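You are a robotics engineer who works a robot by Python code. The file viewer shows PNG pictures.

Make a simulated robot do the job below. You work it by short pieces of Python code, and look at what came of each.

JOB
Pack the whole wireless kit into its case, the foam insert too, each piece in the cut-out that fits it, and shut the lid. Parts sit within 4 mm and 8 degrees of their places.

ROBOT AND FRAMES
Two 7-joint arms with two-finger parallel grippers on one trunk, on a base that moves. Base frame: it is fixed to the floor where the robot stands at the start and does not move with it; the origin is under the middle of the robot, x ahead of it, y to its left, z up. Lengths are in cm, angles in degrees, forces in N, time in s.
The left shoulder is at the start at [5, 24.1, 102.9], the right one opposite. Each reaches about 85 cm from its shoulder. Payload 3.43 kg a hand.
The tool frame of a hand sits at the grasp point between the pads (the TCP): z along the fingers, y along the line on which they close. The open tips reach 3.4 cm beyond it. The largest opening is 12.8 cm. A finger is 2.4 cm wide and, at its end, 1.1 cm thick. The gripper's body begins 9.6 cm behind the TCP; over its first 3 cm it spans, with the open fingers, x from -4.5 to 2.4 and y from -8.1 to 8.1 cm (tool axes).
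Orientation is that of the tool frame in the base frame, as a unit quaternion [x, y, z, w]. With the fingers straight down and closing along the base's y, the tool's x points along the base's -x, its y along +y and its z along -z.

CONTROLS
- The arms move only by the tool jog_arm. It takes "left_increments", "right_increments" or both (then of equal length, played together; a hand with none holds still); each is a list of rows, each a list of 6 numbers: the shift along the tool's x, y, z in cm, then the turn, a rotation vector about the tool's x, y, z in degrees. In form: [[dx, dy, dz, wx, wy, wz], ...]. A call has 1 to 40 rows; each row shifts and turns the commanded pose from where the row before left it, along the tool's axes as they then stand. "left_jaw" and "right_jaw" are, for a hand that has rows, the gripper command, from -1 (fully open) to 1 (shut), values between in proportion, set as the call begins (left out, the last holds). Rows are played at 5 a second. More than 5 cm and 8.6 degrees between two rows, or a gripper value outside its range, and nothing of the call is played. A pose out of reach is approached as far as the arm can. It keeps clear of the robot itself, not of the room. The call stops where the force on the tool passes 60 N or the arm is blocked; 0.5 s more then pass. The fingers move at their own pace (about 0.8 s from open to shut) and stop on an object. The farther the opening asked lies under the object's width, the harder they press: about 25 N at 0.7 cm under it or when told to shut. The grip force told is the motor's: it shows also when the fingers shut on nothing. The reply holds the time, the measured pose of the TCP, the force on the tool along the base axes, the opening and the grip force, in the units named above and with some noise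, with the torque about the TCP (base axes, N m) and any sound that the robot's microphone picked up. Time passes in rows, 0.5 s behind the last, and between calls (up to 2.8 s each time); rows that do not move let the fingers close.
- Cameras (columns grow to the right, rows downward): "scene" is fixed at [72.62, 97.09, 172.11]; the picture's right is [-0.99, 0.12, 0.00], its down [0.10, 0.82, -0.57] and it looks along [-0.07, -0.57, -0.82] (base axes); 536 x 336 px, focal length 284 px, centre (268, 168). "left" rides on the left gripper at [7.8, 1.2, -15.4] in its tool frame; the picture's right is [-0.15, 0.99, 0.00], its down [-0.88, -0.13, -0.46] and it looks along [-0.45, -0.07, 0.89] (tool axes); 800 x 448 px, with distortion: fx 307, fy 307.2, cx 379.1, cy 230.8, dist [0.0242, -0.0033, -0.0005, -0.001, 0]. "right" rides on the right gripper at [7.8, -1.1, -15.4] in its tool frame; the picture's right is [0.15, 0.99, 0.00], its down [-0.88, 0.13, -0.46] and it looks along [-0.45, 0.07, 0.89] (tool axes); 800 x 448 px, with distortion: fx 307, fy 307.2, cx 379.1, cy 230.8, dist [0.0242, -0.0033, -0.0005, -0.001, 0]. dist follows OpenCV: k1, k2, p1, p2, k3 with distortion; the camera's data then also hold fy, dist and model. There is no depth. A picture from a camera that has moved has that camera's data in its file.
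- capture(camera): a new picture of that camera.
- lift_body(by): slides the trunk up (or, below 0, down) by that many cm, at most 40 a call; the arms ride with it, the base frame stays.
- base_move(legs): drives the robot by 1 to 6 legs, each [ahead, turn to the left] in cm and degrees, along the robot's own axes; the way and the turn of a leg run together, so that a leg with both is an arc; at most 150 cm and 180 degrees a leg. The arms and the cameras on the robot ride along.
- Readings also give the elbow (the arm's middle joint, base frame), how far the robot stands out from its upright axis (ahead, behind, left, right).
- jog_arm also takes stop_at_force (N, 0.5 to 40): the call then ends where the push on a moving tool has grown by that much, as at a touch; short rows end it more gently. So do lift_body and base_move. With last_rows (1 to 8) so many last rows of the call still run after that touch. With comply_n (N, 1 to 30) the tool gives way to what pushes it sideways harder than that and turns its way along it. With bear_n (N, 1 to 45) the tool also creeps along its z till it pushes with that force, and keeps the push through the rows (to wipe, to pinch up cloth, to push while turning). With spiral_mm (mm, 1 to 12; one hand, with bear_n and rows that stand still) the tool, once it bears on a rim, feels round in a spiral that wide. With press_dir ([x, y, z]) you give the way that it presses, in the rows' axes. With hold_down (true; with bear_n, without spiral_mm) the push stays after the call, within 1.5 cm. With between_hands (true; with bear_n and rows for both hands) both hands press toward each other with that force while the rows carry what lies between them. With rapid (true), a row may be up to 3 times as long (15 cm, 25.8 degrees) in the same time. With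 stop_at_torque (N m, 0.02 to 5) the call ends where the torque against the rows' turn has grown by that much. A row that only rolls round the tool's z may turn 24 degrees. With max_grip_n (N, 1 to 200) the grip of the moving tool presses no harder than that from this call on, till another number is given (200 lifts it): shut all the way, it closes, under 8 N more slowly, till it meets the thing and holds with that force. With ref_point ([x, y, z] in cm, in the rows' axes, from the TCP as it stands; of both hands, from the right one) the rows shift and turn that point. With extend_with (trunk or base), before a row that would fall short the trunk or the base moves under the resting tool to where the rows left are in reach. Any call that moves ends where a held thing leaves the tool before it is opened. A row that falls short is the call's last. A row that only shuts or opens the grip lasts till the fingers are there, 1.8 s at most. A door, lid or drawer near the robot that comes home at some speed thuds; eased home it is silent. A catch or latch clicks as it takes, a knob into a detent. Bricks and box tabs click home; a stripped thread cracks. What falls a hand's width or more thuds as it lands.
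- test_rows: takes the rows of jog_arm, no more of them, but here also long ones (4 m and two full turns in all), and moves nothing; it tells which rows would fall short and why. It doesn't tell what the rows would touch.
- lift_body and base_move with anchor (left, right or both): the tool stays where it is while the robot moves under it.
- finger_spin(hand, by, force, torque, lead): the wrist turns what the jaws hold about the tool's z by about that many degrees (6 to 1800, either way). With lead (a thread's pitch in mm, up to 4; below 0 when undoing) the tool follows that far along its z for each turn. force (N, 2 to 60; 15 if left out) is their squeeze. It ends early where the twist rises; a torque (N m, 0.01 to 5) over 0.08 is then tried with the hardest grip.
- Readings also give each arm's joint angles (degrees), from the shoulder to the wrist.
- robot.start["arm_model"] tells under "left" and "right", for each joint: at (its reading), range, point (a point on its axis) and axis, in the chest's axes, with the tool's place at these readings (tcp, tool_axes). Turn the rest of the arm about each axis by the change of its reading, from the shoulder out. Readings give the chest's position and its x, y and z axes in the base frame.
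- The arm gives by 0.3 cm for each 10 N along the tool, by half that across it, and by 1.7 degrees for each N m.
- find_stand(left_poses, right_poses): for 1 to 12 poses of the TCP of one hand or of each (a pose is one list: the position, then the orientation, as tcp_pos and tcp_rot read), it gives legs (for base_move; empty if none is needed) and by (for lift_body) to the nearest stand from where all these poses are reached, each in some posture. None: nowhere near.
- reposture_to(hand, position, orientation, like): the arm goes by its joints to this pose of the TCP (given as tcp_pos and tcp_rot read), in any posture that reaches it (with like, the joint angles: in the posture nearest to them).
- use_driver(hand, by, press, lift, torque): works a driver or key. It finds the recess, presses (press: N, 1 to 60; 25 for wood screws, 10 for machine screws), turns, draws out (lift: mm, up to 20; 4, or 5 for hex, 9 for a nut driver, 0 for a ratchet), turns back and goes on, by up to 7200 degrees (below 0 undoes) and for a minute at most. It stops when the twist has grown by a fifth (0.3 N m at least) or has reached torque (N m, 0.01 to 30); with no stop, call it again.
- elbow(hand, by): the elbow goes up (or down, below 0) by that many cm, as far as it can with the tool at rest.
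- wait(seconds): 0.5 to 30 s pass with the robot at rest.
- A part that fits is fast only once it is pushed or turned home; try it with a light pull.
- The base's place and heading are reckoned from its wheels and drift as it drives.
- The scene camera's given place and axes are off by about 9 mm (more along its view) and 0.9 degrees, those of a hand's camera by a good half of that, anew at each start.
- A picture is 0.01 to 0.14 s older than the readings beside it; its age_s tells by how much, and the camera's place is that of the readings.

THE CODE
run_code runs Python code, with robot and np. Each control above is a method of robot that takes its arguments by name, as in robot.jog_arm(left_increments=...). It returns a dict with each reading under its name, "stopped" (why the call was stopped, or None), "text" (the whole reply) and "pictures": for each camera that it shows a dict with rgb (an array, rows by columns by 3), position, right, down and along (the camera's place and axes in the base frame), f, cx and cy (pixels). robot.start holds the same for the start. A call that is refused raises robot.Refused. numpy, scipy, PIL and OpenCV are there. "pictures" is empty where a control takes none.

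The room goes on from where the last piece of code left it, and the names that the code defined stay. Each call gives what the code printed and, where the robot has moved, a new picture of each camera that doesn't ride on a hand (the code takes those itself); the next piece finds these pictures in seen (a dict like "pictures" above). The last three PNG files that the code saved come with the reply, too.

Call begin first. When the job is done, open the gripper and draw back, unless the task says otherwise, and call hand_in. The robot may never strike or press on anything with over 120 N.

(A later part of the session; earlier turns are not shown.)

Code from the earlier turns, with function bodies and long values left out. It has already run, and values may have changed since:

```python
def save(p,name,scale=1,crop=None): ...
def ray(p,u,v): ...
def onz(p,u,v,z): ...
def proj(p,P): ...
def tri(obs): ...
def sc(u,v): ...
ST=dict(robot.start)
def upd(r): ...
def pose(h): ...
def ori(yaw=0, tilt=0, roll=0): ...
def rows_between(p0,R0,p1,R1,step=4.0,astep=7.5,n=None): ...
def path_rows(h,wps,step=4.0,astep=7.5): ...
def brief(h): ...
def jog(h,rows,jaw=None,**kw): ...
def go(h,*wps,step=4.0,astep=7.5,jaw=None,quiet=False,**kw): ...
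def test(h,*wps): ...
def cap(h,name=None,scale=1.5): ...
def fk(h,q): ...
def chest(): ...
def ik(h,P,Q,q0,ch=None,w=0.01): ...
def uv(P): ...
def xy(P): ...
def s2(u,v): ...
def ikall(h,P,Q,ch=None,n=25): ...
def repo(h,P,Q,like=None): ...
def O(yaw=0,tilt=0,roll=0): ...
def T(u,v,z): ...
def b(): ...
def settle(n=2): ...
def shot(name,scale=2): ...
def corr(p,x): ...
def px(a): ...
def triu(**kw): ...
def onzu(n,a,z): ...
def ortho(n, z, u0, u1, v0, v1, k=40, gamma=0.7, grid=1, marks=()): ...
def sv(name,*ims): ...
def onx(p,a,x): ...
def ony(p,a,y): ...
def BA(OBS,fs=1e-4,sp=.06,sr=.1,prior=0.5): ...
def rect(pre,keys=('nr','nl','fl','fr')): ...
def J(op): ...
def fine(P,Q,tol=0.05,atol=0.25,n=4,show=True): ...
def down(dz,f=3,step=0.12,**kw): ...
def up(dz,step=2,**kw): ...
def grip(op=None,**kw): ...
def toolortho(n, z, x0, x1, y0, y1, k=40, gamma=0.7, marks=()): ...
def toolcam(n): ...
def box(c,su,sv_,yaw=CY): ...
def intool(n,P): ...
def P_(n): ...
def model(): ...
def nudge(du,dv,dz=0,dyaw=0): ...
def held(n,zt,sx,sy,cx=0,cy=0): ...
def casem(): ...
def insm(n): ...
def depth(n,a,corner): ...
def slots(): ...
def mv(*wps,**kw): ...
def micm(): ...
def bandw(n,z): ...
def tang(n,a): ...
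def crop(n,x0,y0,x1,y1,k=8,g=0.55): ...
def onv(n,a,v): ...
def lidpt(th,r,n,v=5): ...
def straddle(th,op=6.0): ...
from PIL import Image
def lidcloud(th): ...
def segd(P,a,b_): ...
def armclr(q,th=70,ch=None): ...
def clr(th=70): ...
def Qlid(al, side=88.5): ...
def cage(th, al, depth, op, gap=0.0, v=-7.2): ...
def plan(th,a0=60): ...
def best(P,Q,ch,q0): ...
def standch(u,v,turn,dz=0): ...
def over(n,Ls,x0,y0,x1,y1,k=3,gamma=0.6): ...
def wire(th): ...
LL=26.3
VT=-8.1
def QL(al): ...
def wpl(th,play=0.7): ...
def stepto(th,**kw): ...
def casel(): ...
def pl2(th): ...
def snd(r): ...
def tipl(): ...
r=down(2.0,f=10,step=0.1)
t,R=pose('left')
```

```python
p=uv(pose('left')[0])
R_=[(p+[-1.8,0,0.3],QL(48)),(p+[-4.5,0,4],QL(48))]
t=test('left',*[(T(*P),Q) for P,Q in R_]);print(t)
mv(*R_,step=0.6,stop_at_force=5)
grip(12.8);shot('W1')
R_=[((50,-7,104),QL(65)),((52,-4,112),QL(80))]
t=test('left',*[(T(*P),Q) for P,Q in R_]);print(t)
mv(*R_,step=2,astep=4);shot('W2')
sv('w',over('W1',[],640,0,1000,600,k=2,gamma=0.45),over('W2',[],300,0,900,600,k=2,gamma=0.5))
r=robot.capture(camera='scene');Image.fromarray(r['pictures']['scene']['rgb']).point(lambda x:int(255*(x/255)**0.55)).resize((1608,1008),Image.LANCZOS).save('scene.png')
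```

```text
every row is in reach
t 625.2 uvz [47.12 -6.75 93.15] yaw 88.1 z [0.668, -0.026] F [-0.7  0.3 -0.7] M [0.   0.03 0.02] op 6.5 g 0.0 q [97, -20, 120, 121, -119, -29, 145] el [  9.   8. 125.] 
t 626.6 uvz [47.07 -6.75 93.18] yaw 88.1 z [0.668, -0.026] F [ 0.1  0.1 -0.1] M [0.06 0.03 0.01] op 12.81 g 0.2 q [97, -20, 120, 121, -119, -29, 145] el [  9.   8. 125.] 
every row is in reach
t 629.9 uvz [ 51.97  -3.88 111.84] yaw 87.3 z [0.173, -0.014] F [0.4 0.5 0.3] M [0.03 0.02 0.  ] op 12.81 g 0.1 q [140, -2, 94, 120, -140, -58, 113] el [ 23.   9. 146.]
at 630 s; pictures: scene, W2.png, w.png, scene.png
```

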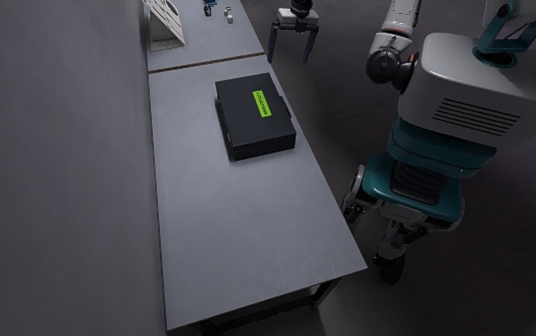

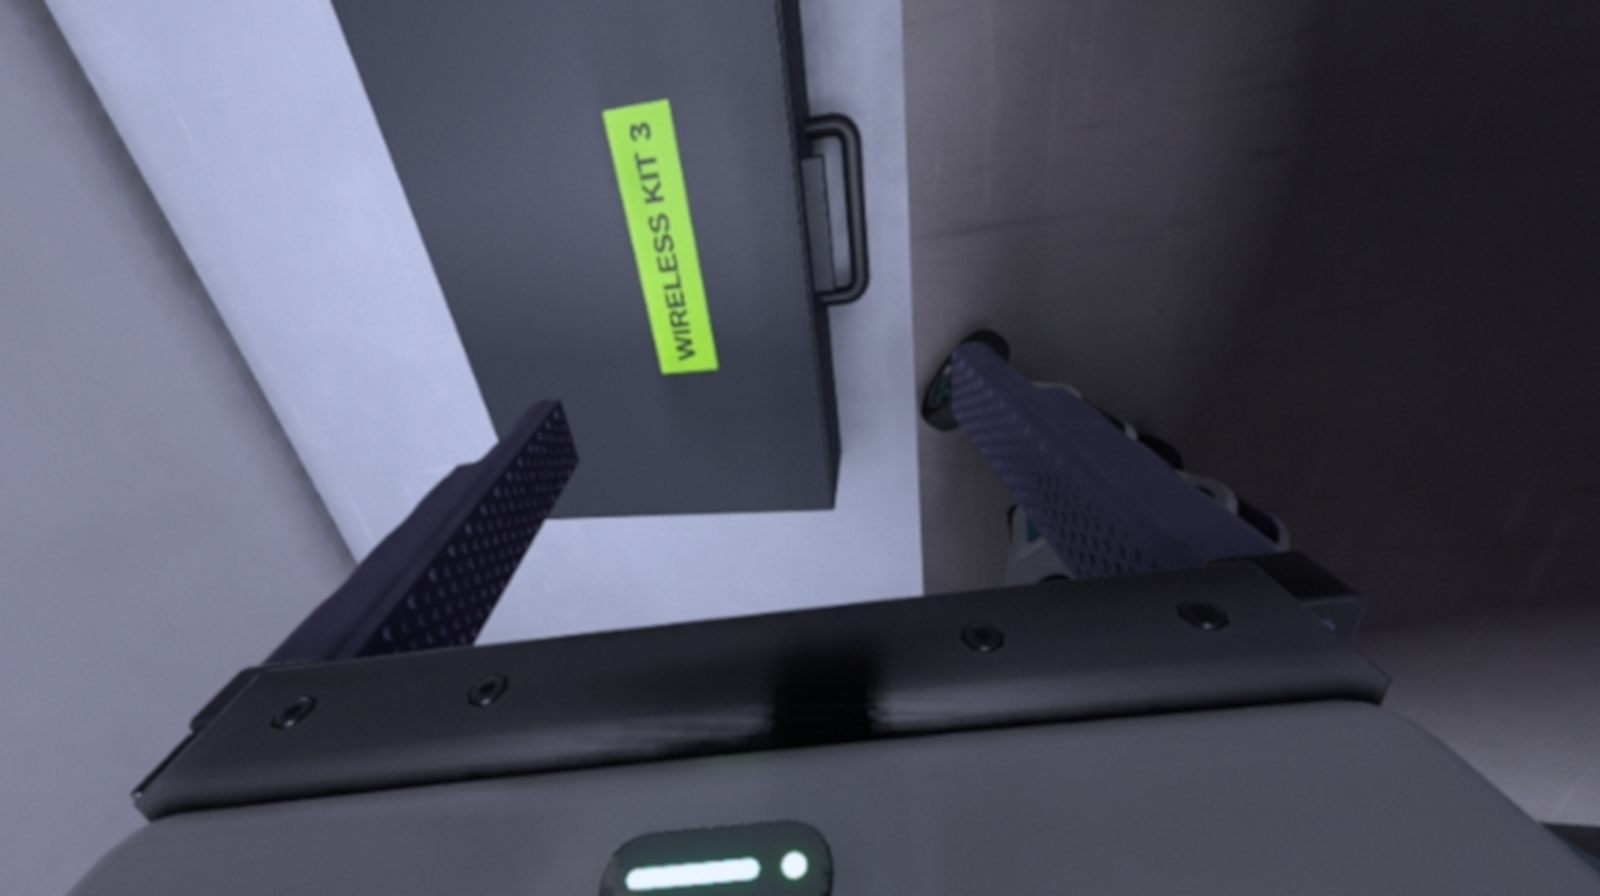

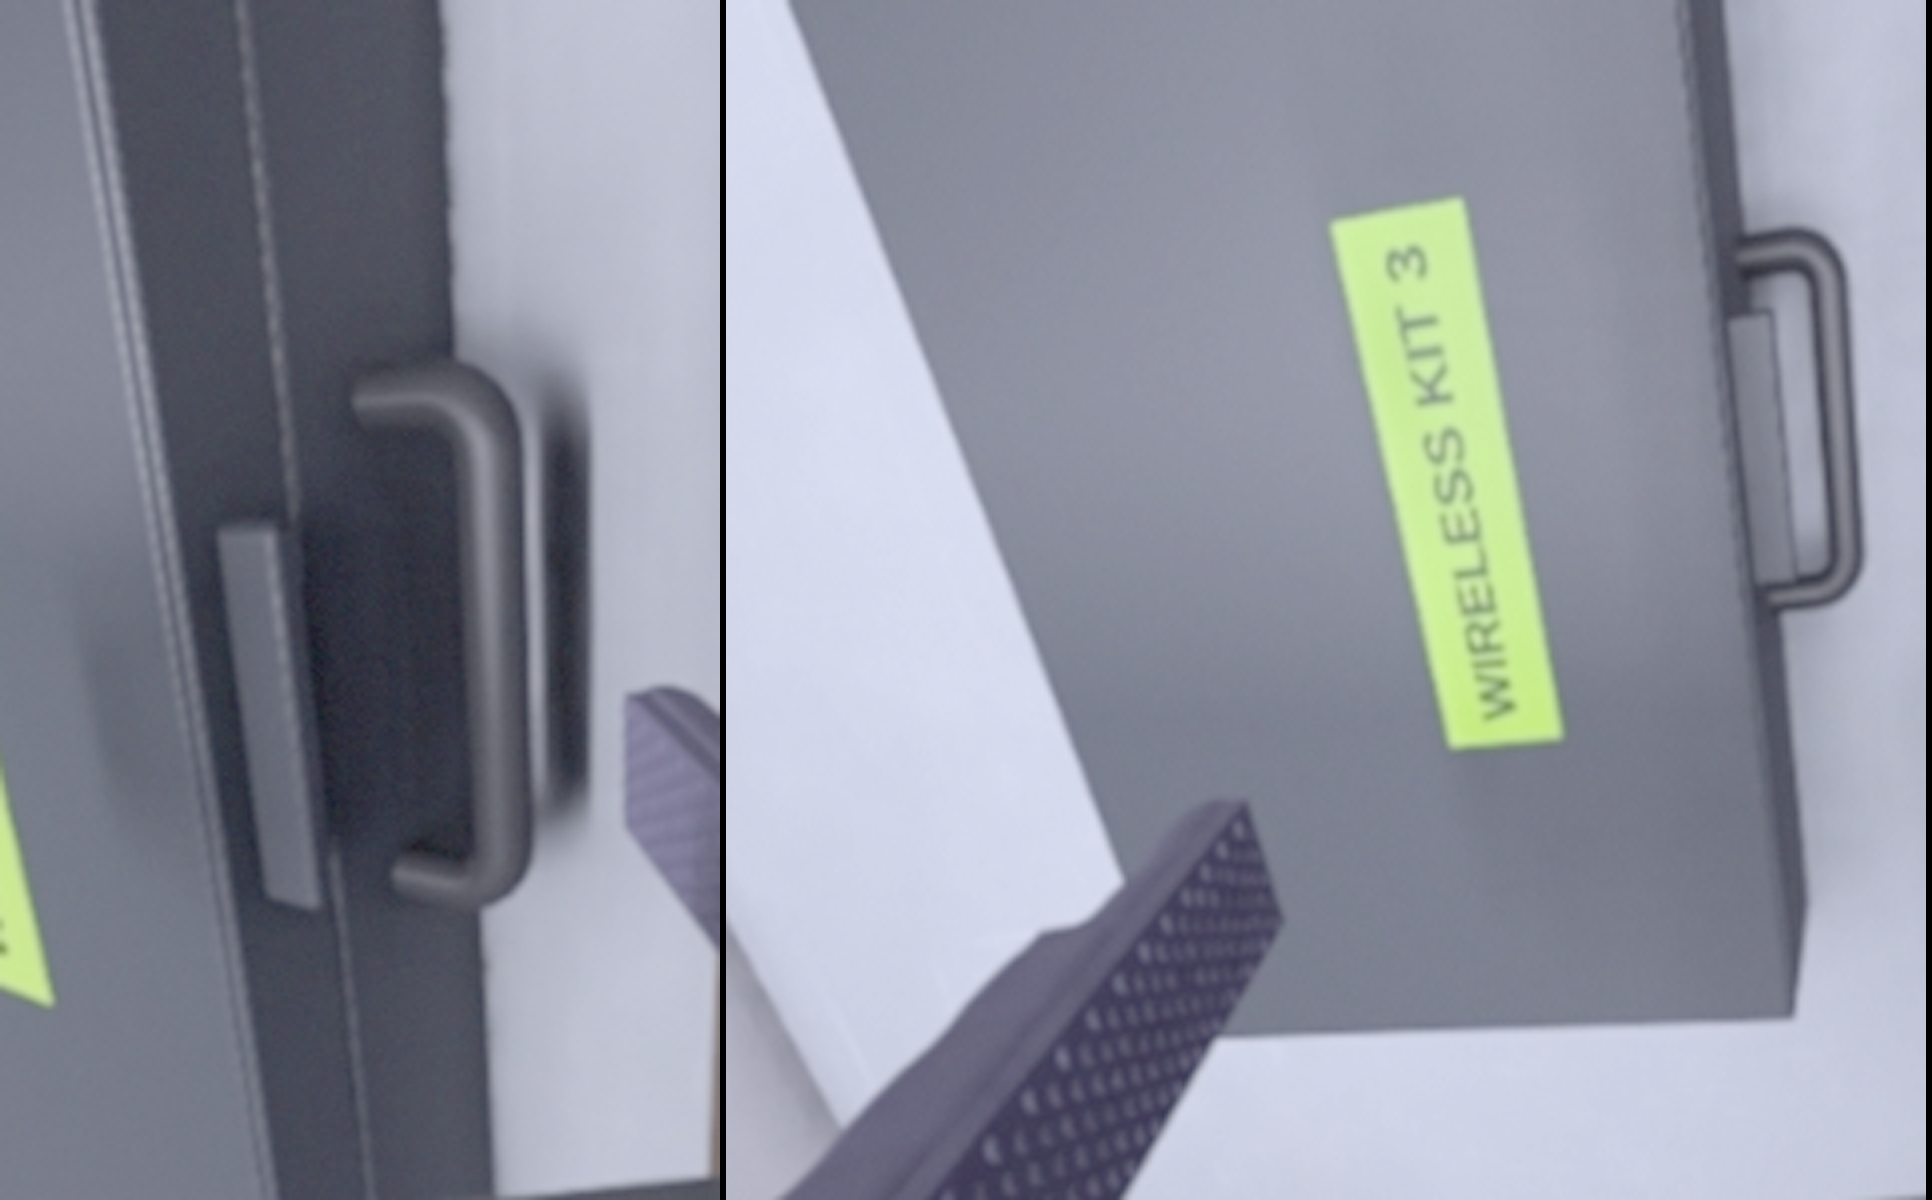

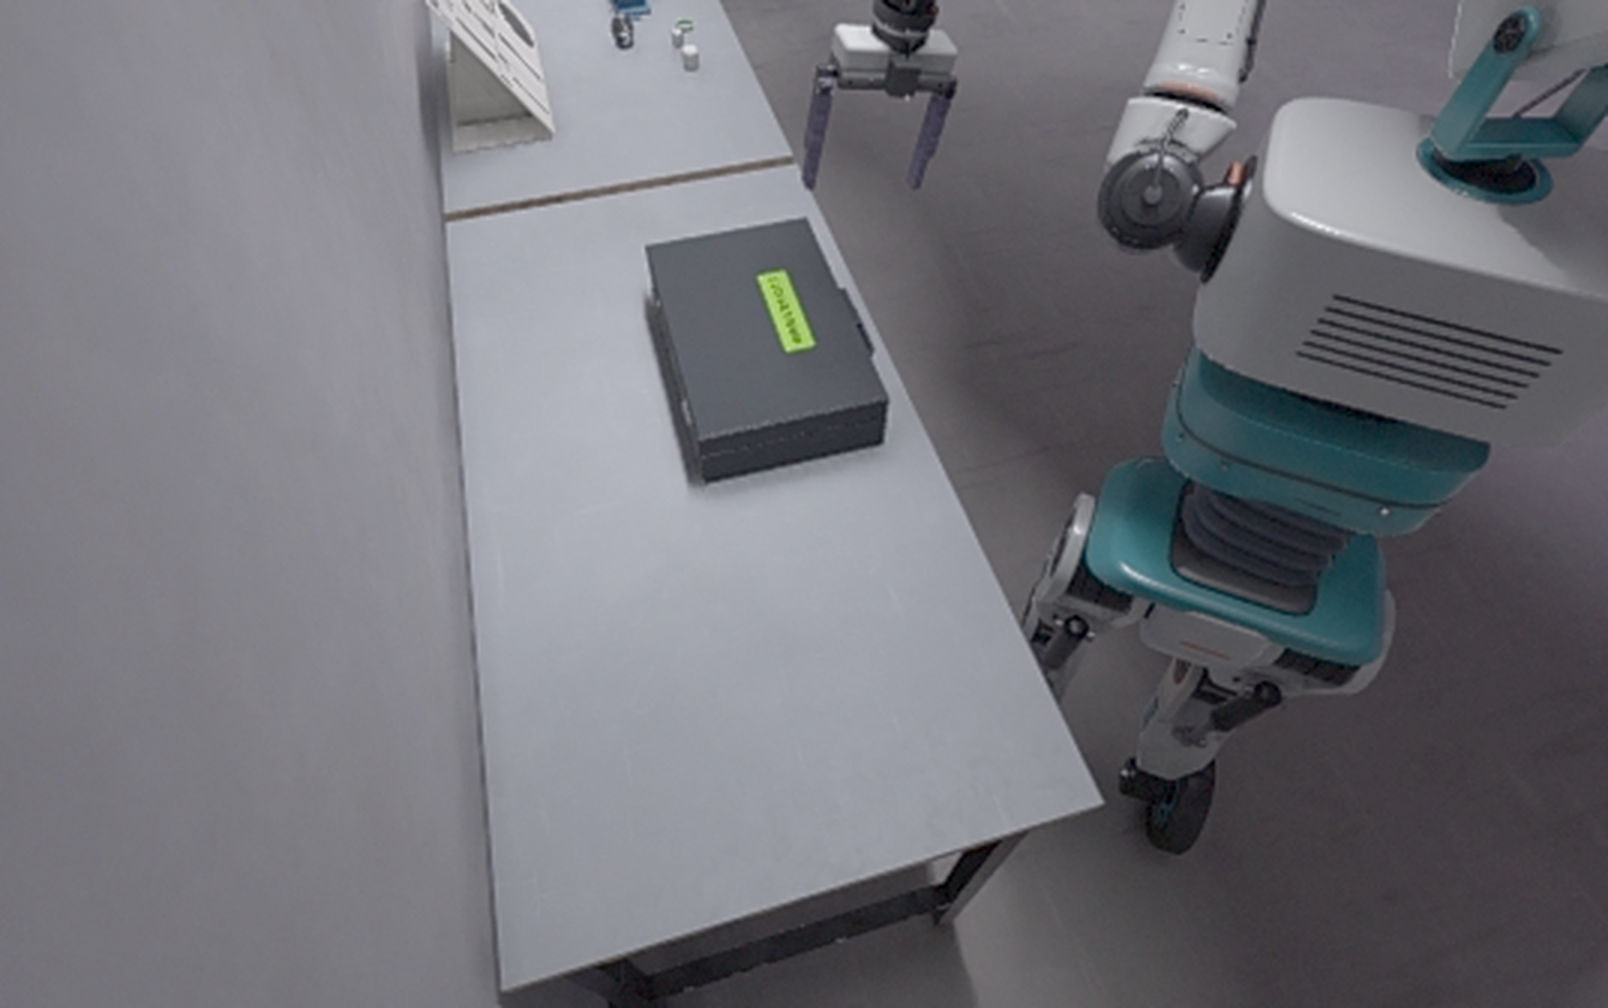

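Request:
hand_in()

```text
Handed in.
```

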